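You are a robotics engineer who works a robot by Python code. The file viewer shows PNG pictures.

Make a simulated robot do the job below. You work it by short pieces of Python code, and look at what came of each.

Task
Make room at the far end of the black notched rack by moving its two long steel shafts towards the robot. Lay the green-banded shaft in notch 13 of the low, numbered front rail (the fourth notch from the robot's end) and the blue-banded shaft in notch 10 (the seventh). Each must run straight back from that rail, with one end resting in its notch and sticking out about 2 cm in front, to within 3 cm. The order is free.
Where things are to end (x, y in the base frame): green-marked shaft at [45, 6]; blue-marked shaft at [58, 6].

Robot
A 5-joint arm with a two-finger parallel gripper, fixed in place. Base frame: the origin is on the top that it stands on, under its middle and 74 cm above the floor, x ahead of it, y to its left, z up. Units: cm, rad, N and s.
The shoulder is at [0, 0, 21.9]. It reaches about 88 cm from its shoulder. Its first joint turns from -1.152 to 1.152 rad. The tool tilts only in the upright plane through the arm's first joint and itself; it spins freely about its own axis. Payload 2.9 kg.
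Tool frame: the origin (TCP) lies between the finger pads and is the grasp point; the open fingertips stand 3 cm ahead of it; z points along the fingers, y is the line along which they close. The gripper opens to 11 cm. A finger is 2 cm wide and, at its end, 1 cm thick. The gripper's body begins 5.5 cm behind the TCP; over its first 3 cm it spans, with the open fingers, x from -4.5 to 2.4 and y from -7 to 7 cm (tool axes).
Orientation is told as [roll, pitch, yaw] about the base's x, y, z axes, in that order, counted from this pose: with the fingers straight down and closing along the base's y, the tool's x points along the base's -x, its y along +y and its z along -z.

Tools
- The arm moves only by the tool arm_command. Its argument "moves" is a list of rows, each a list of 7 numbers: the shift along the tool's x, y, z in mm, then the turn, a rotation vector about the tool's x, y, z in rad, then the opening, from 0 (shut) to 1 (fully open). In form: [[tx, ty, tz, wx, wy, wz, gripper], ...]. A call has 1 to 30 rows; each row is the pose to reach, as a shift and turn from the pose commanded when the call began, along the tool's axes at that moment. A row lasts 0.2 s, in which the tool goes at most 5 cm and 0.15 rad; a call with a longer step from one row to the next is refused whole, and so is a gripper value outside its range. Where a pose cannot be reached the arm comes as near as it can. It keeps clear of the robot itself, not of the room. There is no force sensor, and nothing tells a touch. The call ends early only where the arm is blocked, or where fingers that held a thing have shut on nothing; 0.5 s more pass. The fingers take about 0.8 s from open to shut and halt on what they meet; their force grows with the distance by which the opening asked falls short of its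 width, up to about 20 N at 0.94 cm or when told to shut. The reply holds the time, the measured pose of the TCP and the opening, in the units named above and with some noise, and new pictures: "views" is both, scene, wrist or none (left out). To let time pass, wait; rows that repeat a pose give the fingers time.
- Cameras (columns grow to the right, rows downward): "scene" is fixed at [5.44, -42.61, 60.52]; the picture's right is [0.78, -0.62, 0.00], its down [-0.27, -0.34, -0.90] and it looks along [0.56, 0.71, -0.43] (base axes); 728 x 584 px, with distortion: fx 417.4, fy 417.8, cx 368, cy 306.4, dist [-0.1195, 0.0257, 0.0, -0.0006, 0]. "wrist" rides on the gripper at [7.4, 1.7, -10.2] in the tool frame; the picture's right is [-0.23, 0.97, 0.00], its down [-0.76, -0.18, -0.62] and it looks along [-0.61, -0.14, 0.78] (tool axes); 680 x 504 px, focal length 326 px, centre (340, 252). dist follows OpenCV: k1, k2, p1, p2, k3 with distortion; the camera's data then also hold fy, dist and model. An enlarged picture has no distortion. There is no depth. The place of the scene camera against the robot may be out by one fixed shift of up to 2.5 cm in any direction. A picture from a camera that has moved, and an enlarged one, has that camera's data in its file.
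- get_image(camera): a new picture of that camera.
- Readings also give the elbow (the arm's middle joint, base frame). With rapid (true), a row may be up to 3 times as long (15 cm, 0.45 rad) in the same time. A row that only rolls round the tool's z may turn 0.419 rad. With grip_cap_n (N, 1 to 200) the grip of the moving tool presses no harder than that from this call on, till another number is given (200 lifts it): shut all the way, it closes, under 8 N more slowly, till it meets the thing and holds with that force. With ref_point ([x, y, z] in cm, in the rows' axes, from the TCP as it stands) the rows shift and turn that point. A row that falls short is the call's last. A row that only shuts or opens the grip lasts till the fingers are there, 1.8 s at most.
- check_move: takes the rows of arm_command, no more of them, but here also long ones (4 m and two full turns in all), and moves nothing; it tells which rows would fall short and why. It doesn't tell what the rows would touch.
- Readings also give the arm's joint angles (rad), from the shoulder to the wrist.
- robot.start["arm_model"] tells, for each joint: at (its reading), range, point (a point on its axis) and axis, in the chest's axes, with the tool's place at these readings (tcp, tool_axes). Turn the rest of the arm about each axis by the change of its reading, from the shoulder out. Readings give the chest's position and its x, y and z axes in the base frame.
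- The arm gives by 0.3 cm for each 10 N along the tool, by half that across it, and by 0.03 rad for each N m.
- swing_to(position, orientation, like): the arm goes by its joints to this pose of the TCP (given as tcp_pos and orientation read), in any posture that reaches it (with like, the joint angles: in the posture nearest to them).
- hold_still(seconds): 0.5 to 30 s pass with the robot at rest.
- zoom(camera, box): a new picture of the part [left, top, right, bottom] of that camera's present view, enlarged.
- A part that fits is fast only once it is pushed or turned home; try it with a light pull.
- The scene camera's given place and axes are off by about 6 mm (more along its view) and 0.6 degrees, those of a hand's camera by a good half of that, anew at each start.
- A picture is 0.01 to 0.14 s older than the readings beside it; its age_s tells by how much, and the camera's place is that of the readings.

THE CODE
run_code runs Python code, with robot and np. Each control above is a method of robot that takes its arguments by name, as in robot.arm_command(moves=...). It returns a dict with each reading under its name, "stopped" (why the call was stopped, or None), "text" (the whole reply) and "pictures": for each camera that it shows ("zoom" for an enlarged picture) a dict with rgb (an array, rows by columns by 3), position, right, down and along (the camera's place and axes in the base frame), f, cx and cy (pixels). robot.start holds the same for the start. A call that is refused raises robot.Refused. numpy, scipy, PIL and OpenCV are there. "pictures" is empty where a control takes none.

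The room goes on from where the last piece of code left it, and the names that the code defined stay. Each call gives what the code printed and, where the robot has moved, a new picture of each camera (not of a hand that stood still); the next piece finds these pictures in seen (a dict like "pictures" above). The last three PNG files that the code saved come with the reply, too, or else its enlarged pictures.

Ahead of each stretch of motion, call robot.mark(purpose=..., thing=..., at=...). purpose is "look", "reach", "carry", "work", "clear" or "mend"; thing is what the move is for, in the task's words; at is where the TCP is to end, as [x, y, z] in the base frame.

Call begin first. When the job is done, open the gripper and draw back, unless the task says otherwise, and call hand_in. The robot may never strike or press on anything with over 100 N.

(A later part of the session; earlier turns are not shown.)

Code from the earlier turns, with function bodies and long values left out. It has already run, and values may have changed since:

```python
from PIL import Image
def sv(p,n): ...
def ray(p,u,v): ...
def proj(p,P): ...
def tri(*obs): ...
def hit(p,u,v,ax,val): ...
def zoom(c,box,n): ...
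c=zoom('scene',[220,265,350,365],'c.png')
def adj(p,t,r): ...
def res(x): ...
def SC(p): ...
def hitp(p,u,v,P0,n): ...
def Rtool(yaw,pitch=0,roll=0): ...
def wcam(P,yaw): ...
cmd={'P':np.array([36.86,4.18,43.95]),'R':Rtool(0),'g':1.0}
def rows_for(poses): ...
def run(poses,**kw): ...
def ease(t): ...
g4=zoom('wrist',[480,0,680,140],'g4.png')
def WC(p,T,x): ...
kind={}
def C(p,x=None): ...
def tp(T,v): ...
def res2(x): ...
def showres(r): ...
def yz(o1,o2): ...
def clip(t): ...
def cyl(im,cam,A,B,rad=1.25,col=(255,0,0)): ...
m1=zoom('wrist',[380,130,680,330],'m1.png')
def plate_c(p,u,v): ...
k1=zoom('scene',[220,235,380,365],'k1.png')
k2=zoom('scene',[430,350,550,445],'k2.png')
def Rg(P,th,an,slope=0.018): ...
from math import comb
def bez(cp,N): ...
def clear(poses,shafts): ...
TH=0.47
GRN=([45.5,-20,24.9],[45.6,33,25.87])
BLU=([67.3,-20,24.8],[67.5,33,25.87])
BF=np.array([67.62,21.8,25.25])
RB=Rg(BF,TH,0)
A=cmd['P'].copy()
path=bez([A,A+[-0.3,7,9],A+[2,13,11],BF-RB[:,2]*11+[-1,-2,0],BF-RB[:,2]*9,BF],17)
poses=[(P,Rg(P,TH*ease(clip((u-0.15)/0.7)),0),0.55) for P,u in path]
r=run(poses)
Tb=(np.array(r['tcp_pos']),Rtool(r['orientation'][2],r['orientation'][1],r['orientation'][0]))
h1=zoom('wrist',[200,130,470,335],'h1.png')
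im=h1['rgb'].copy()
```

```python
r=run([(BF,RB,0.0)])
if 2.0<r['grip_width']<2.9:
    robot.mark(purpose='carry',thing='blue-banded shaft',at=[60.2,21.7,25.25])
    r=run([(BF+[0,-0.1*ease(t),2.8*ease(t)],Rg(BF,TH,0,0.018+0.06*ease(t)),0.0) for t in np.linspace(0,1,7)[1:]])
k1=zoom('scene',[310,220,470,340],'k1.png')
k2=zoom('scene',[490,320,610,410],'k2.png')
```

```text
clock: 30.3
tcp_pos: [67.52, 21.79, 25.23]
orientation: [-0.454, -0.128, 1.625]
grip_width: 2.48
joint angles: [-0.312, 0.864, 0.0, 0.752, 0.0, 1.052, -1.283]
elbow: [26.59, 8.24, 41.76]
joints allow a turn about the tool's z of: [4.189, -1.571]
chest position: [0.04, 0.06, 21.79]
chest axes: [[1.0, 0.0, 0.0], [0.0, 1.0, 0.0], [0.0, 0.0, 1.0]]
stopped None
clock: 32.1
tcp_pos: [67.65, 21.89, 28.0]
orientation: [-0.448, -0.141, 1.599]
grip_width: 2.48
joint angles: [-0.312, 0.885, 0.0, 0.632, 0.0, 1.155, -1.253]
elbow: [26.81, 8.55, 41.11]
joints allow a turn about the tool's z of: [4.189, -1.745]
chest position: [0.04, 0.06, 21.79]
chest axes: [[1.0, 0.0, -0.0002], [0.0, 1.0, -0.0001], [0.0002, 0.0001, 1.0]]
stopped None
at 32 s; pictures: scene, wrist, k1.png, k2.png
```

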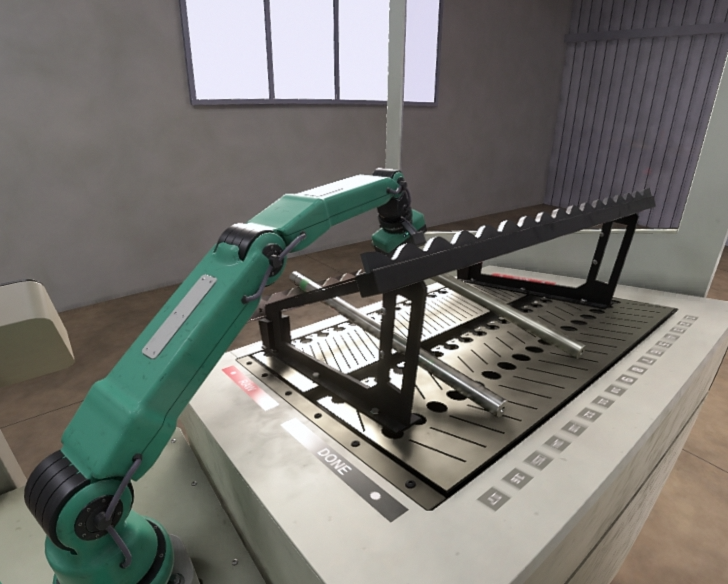

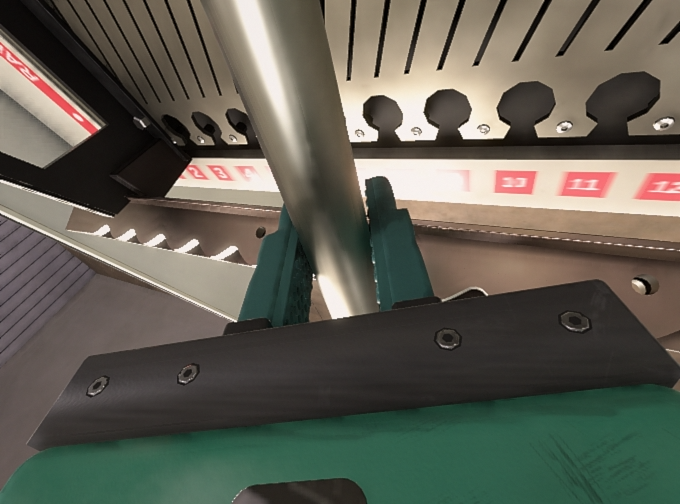

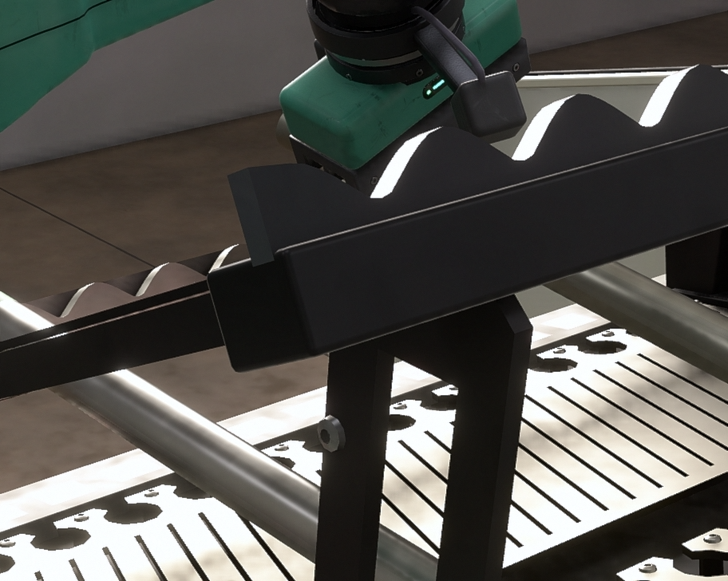

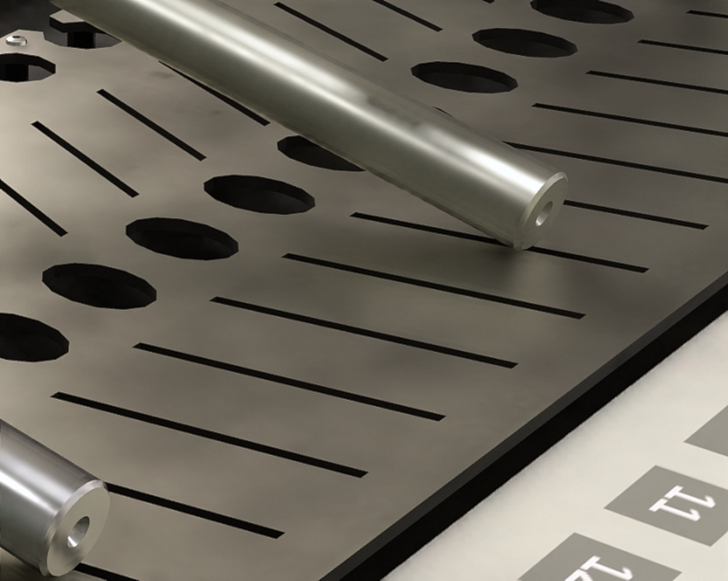

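```python
print(plate_c(k2,544,211))
A=cmd['P'].copy()
piv=np.array([67.44,-19.65]);ang0=-np.arctan2(A[0]-piv[0],A[1]-piv[1]);ang1=np.arctan2(piv[0]-58.9,29.1-piv[1]);L=np.linalg.norm(A[:2]-piv)
poses=[]
for i in range(1,14):
    e=ease(clip(i/9));an=ang0+(ang1-ang0)*e;dn=ease(clip((i-7)/6))
    xy=piv+(L+0.35*e)*np.array([-np.sin(an),np.cos(an)])
    P=np.r_[xy,A[2]-2.85*dn]
    poses.append((P,Rg(P,TH,ang1*e,0.078-0.06*dn),0.0))
robot.mark(purpose='carry',thing='blue-banded shaft',at=poses[-1][0].tolist())
print(poses[-1][0],ang1)
r=run(poses)
k1=zoom('scene',[280,220,440,340],'k1.png')
k2=zoom('scene',[490,320,610,410],'k2.png')
```

```text
[ 67.16 -19.71  24.74]
[60.24451939 21.42490393 25.2       ] 0.17341981486485872
clock: 35.0
tcp_pos: [60.15, 21.33, 25.35]
orientation: [-0.462, -0.07, 1.775]
grip_width: 2.48
joint angles: [-0.34, 0.583, 0.0, 1.23, 0.0, 0.862, -1.417]
elbow: [20.01, 7.22, 48.97]
joints allow a turn about the tool's z of: [4.363, -1.571]
chest position: [0.04, 0.06, 21.79]
chest axes: [[1.0, 0.0, -0.0002], [0.0, 1.0, 0.0], [0.0002, 0.0, 1.0]]
stopped None
at 35 s; pictures: scene, wrist, k1.png, k2.png
```

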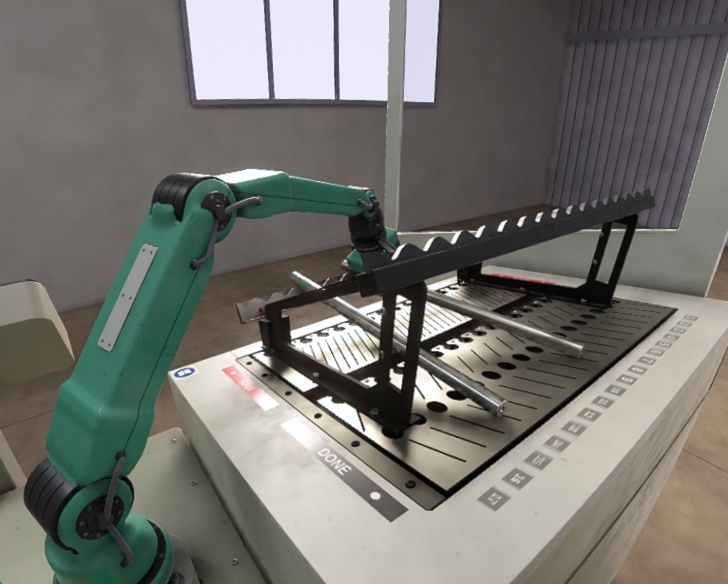

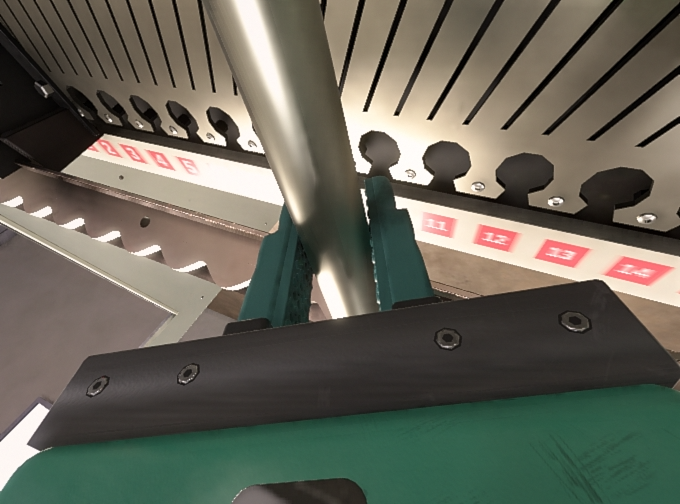

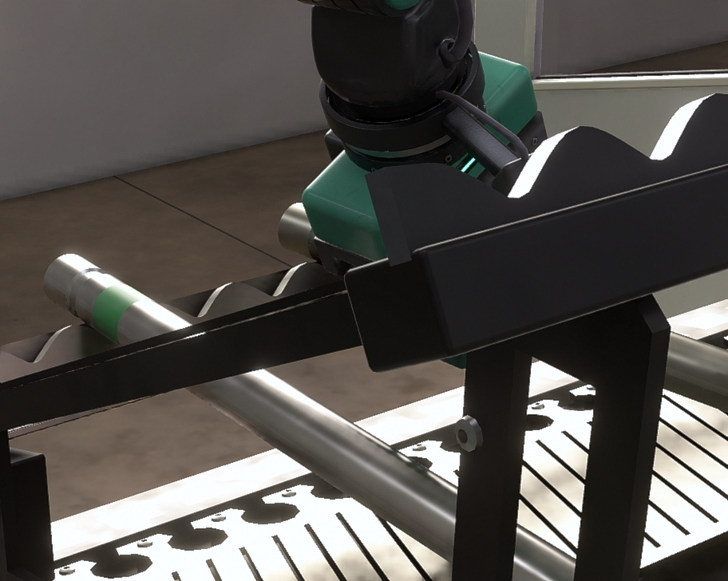

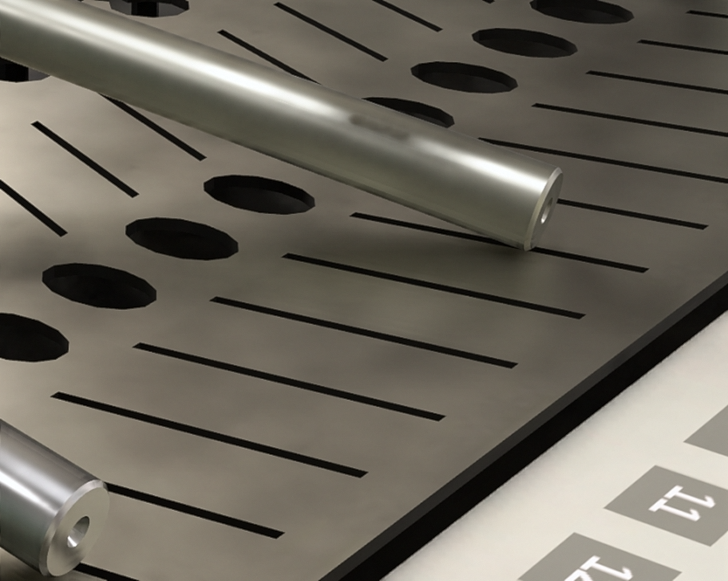

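```python
print(plate_c(k2,547,209),hit(C(k1),291,226,2,25.87))
an=0.177;TH2=0.2;BR=np.array([64.02,-0.5,24.95]);RR=Rg(BR,TH2,an)
robot.mark(purpose='reach',thing='blue-banded shaft',at=BR.tolist())
A=cmd['P'].copy()
poses=[(A,cmd['R'],0.42)]
for t in np.linspace(0,1,11)[1:]:
    P=A+(BR-A)*ease(t);poses.append((P,Rg(P,TH+(TH2-TH)*ease(t),an),0.42))
poses.append((poses[-1][0],poses[-1][1],0.0))
ck=robot.check_move(moves=rows_for(poses))['text'];print(ck);assert 'every row' in ck
r=run(poses)
if 2.0<r['grip_width']<2.9:
    robot.mark(purpose='carry',thing='blue-banded shaft',at=[58.75,-0.7,25.0])
    r=run([(BR+[0,0,1.1*ease(t)],RR,0.0) for t in np.linspace(0,1,4)[1:]])
k1=zoom('scene',[280,220,440,340],'k1.png')
k2=zoom('scene',[490,320,610,410],'k2.png')
```

```text
[ 67.35 -19.71  24.74] [57.76 32.1  25.87]
every row is in reach
clock: 38.7
tcp_pos: [63.96, -0.41, 24.95]
orientation: [-0.197, 0.037, 1.736]
grip_width: 2.48
joint angles: [0.007, 0.778, 0.0, 0.86, 0.0, 1.306, -1.747]
elbow: [25.82, -0.35, 44.17]
joints allow a turn about the tool's z of: [4.712, -1.222]
chest position: [0.04, 0.06, 21.79]
chest axes: [[1.0, 0.0, 0.0], [0.0, 1.0, 0.0], [0.0, 0.0, 1.0]]
stopped None
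clock: 39.9
tcp_pos: [64.04, -0.48, 25.33]
orientation: [-0.189, 0.035, 1.74]
grip_width: 2.48
joint angles: [0.009, 0.784, 0.0, 0.84, 0.0, 1.326, -1.751]
elbow: [26.26, -0.29, 43.87]
joints allow a turn about the tool's z of: [4.712, -1.222]
chest position: [0.04, 0.06, 21.79]
chest axes: [[1.0, 0.0, -0.0003], [0.0, 1.0, 0.0], [0.0003, 0.0, 1.0]]
stopped None
at 40 s; pictures: scene, wrist, k1.png, k2.png
```

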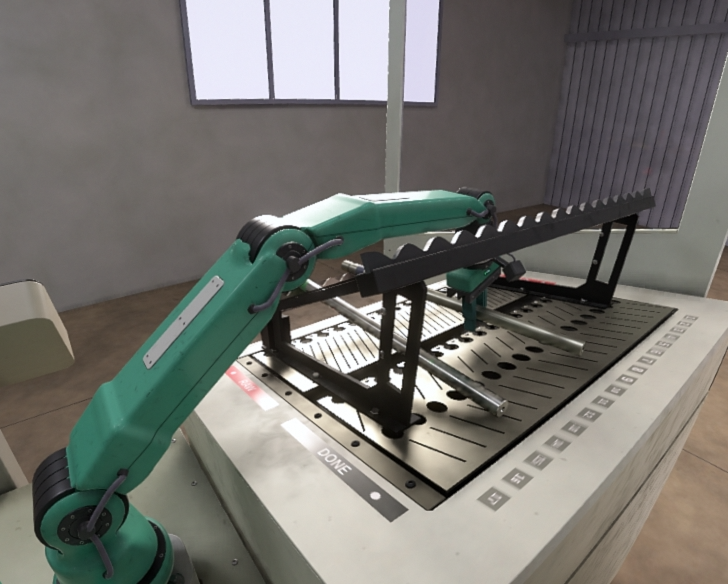

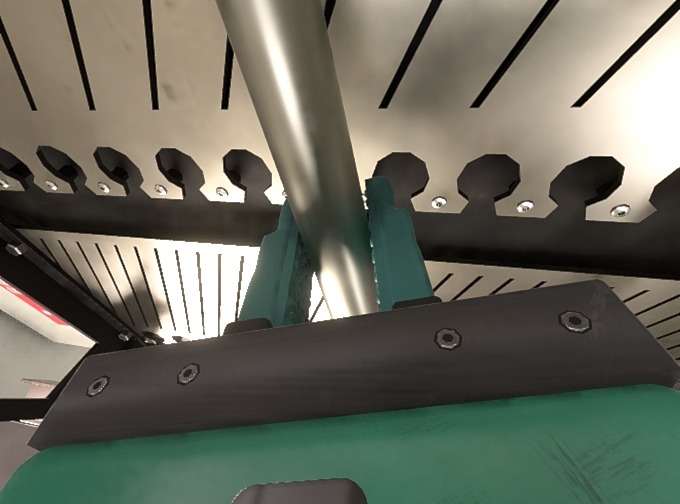

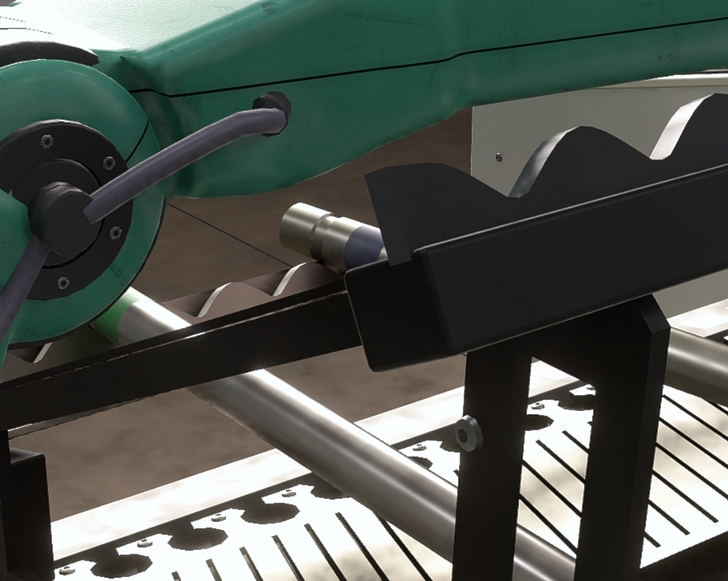

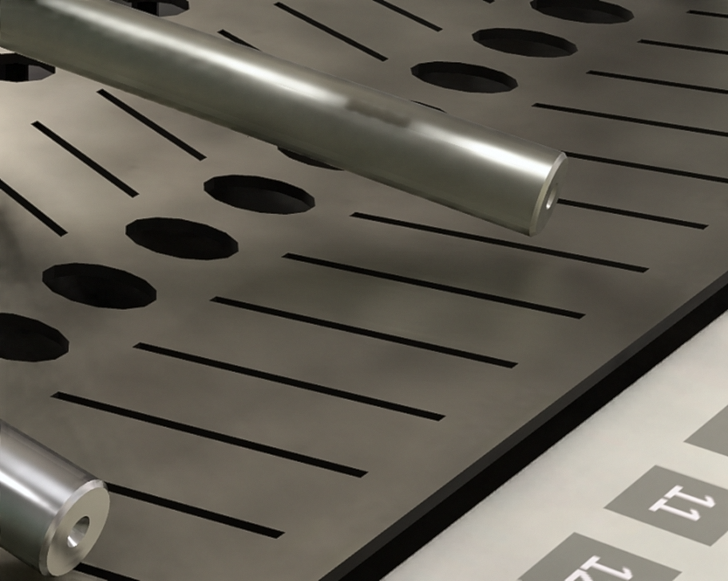

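```python
for yy in(-0.3,-2,-3):print('forearm underside',hit(C(k1),235,197,1,yy),hit(C(k1),330,171,1,yy),hit(C(k1),400,143,1,yy))
piv=np.array([58.75,29.1]);a0=np.arctan2(BR[0]-piv[0],piv[1]-BR[1]);L=np.linalg.norm(BR[:2]-piv)
poses=[]
for i in range(1,13):
    e=ease(clip(i/10));an=a0*(1-e)
    xy=piv+(L-0.4*e)*np.array([np.sin(an),-np.cos(an)])
    P=np.r_[xy,26.05-1.0*ease(clip((i-8)/4))]
    poses.append((P,Rg(P,TH2,0.177*(1-e)),0.0))
robot.mark(purpose='carry',thing='blue-banded shaft',at=poses[-1][0].tolist())
print(poses[-1][0],a0)
r=run(poses)
k1=zoom('scene',[280,220,440,340],'k1.png')
k2=zoom('scene',[470,330,600,430],'k2.png')
```

```text
forearm underside [33.53 -0.3  41.75] [36.74 -0.3  41.83] [39.26 -0.3  42.16]
forearm underside [32.43 -2.   42.46] [35.51 -2.   42.54] [37.92 -2.   42.86]
forearm underside [31.78 -3.   42.88] [34.79 -3.   42.96] [37.13 -3.   43.27]
[58.75       -0.56547688 25.05      ] 0.17619432650075464
clock: 42.5
tcp_pos: [58.76, -0.42, 25.16]
orientation: [-0.203, -0.001, 1.566]
grip_width: 2.48
joint angles: [0.007, 0.569, 0.0, 1.208, 0.0, 1.161, -1.573]
elbow: [20.87, -0.51, 49.26]
joints allow a turn about the tool's z of: [4.538, -1.396]
chest position: [0.04, 0.06, 21.79]
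chest axes: [[1.0, 0.0, -0.0002], [0.0, 1.0, 0.0], [0.0002, 0.0, 1.0]]
stopped None
at 42 s; pictures: scene, wrist, k1.png, k2.png
```

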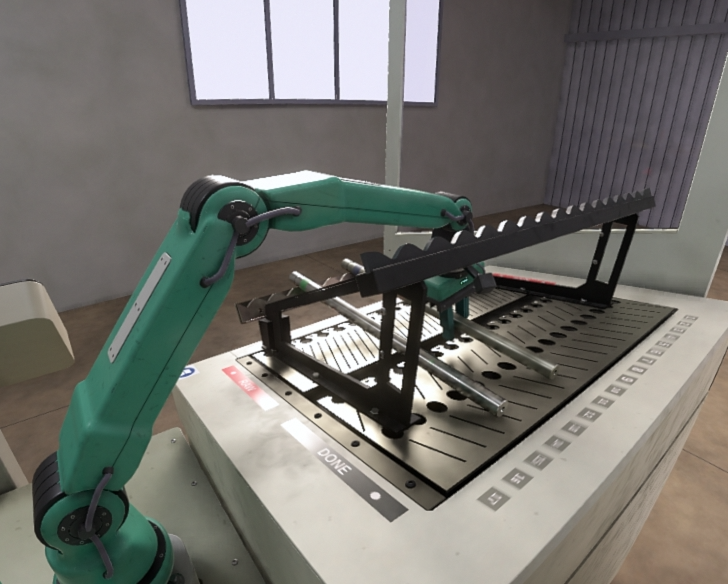

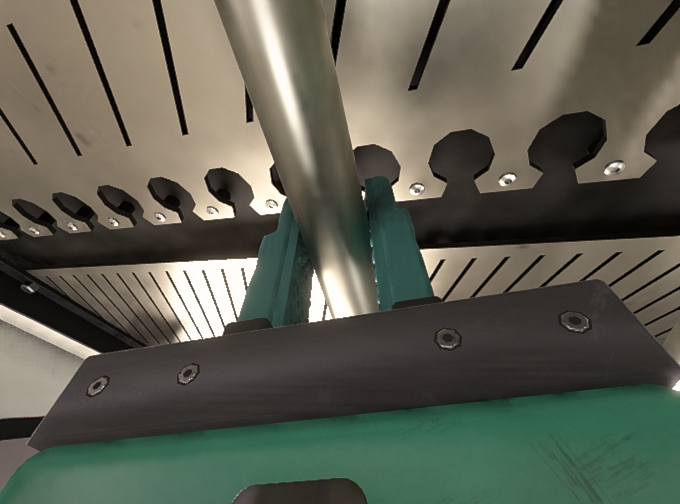

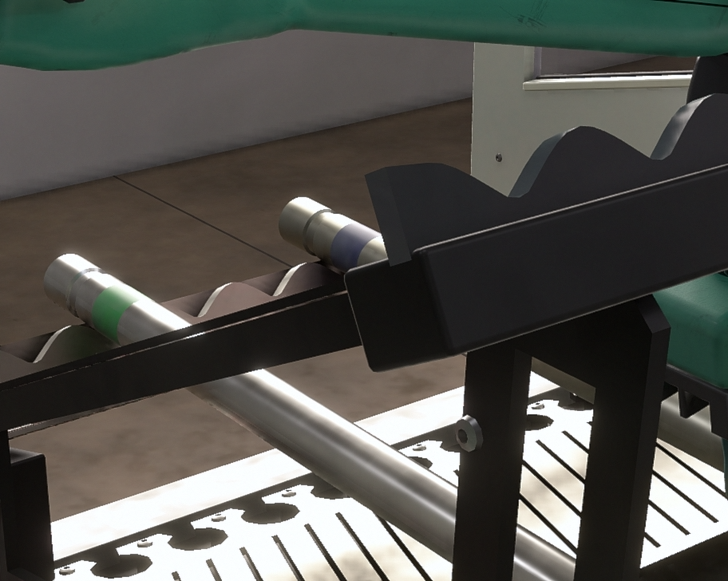

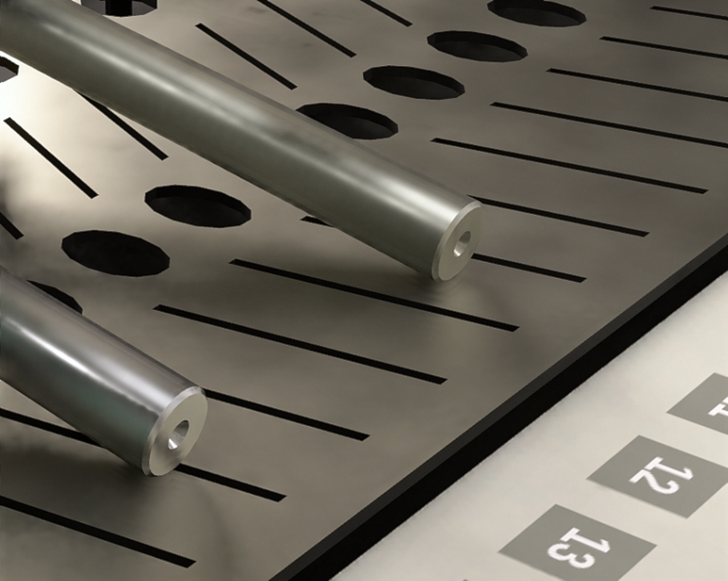

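```python
br=plate_c(k2,462,243);print('blue',br,hit(C(k1),291,219,2,25.87),'green',plate_c(k2,179,434),hit(C(k1),56,277,2,25.87))
assert abs(br[0]-58.6)<0.7 and abs(br[1]+20)<0.8
A=cmd['P'].copy();zt=cmd['R'][:,2];E=np.array([49.0,9.0,44.0])
path=bez([A,A-zt*8+[0,7,0],A-zt*12+[0,9,0],E],13)
poses=[(A,cmd['R'],0.55)]+[(P,Rg(P,TH2*(1-ease(clip((u-0.35)/0.65))),0),0.55+0.45*ease(clip((u-0.4)/0.6))) for P,u in path]
clear(poses,[GRN,([58.7,-20,24.85],[58.7,33,25.87])])
ck=robot.check_move(moves=rows_for(poses))['text'];print(ck);assert 'every row' in ck
robot.mark(purpose='clear',thing='blue-banded shaft',at=E.tolist())
r=run(poses)
k1=zoom('scene',[225,230,385,350],'k1.png')
k2=zoom('scene',[470,330,600,430],'k2.png')
k3=zoom('wrist',[200,150,540,340],'k3.png')
```

```text
blue [ 58.38 -19.93  24.85] [58.33 32.94 25.87] green [ 45.45 -20.01  24.97] [45.04 33.21 25.87]
[58.8 -0.6 25. ] [7.4 1.8] 3.8
[58.7 -0.3 25.4] [7.4 1.8] 3.8
[58.5  0.5 26.2] [7.4 1.8] 3.7
[58.2  1.6 27.5] [7.4 1.8] 3.8
[57.9  3.  29.2] [7.4 1.9] 4.2
[57.3  4.5 31.2] [7.3 2.9] 4.7
[56.6  5.9 33.4] [7.3 4.6] 6.0
[55.6  7.1 35.7] [7.6 6.7] 7.9
[54.2  7.9 38. ] [8.5 8.8] 9.3
[52.7  8.5 40. ] [10.1 10.6] 10.8
[51.3  8.7 41.6] [11.8 12.1] 12.2
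[50.1  8.9 42.9] [13.2 13.4] 13.2
[49.3  9.  43.7] [14.1 14.3] 13.8
[49.  9. 44.] [14.4 14.6] 14.0
every row is in reach
clock: 46.1
tcp_pos: [48.98, 9.0, 44.04]
orientation: [-0.003, 0.001, 1.567]
grip_width: 10.79
joint angles: [-0.182, 0.478, 0.0, 0.775, 0.0, 1.883, -1.386]
elbow: [17.94, 3.29, 50.84]
joints allow a turn about the tool's z of: [4.363, -1.571]
chest position: [0.04, 0.06, 21.79]
chest axes: [[1.0, 0.0, 0.0], [0.0, 1.0, 0.0], [0.0, 0.0, 1.0]]
stopped None
at 46 s; pictures: scene, wrist, k1.png, k2.png, k3.png
```

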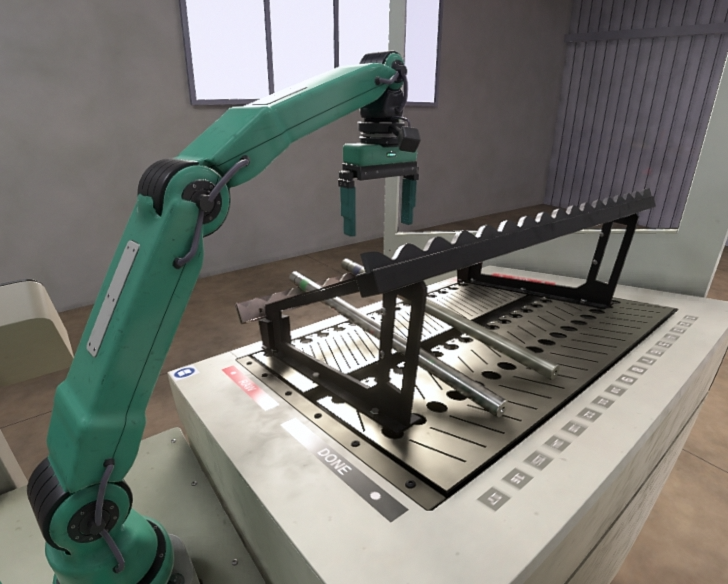

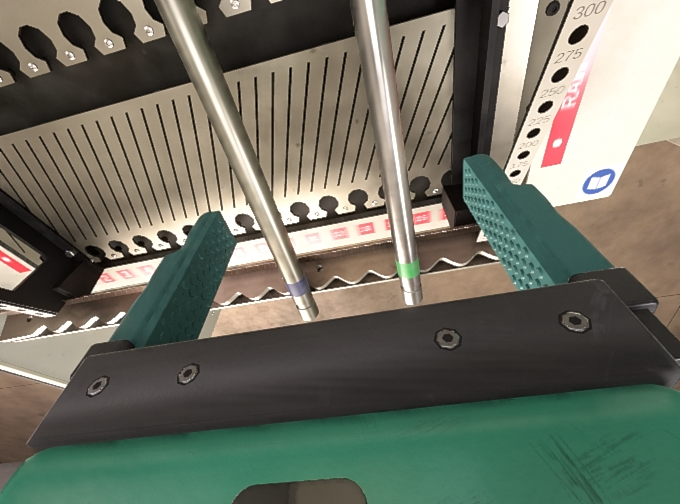

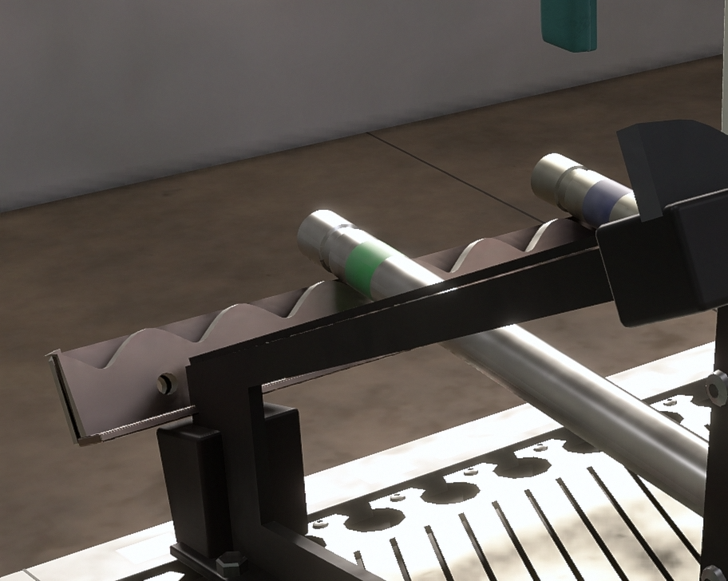

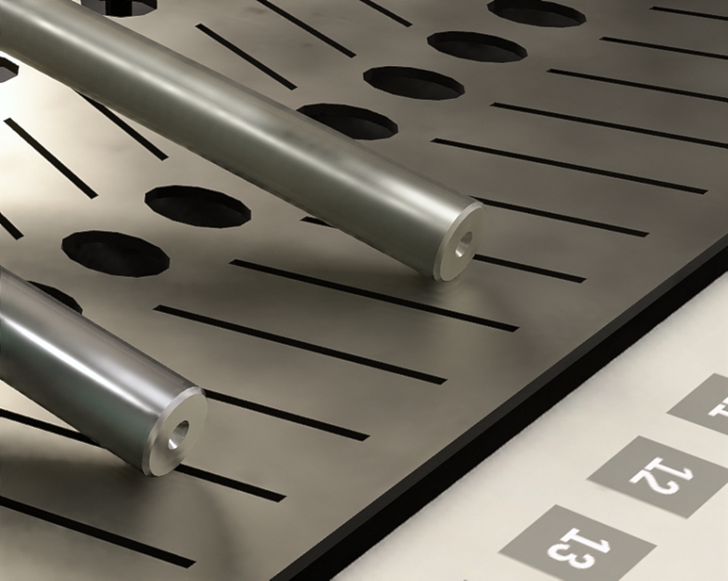

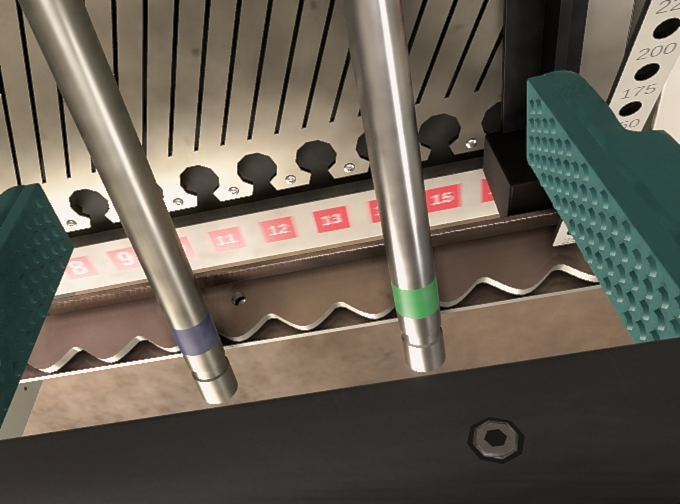

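Request:
hand_in()

```text
Handed in.
```

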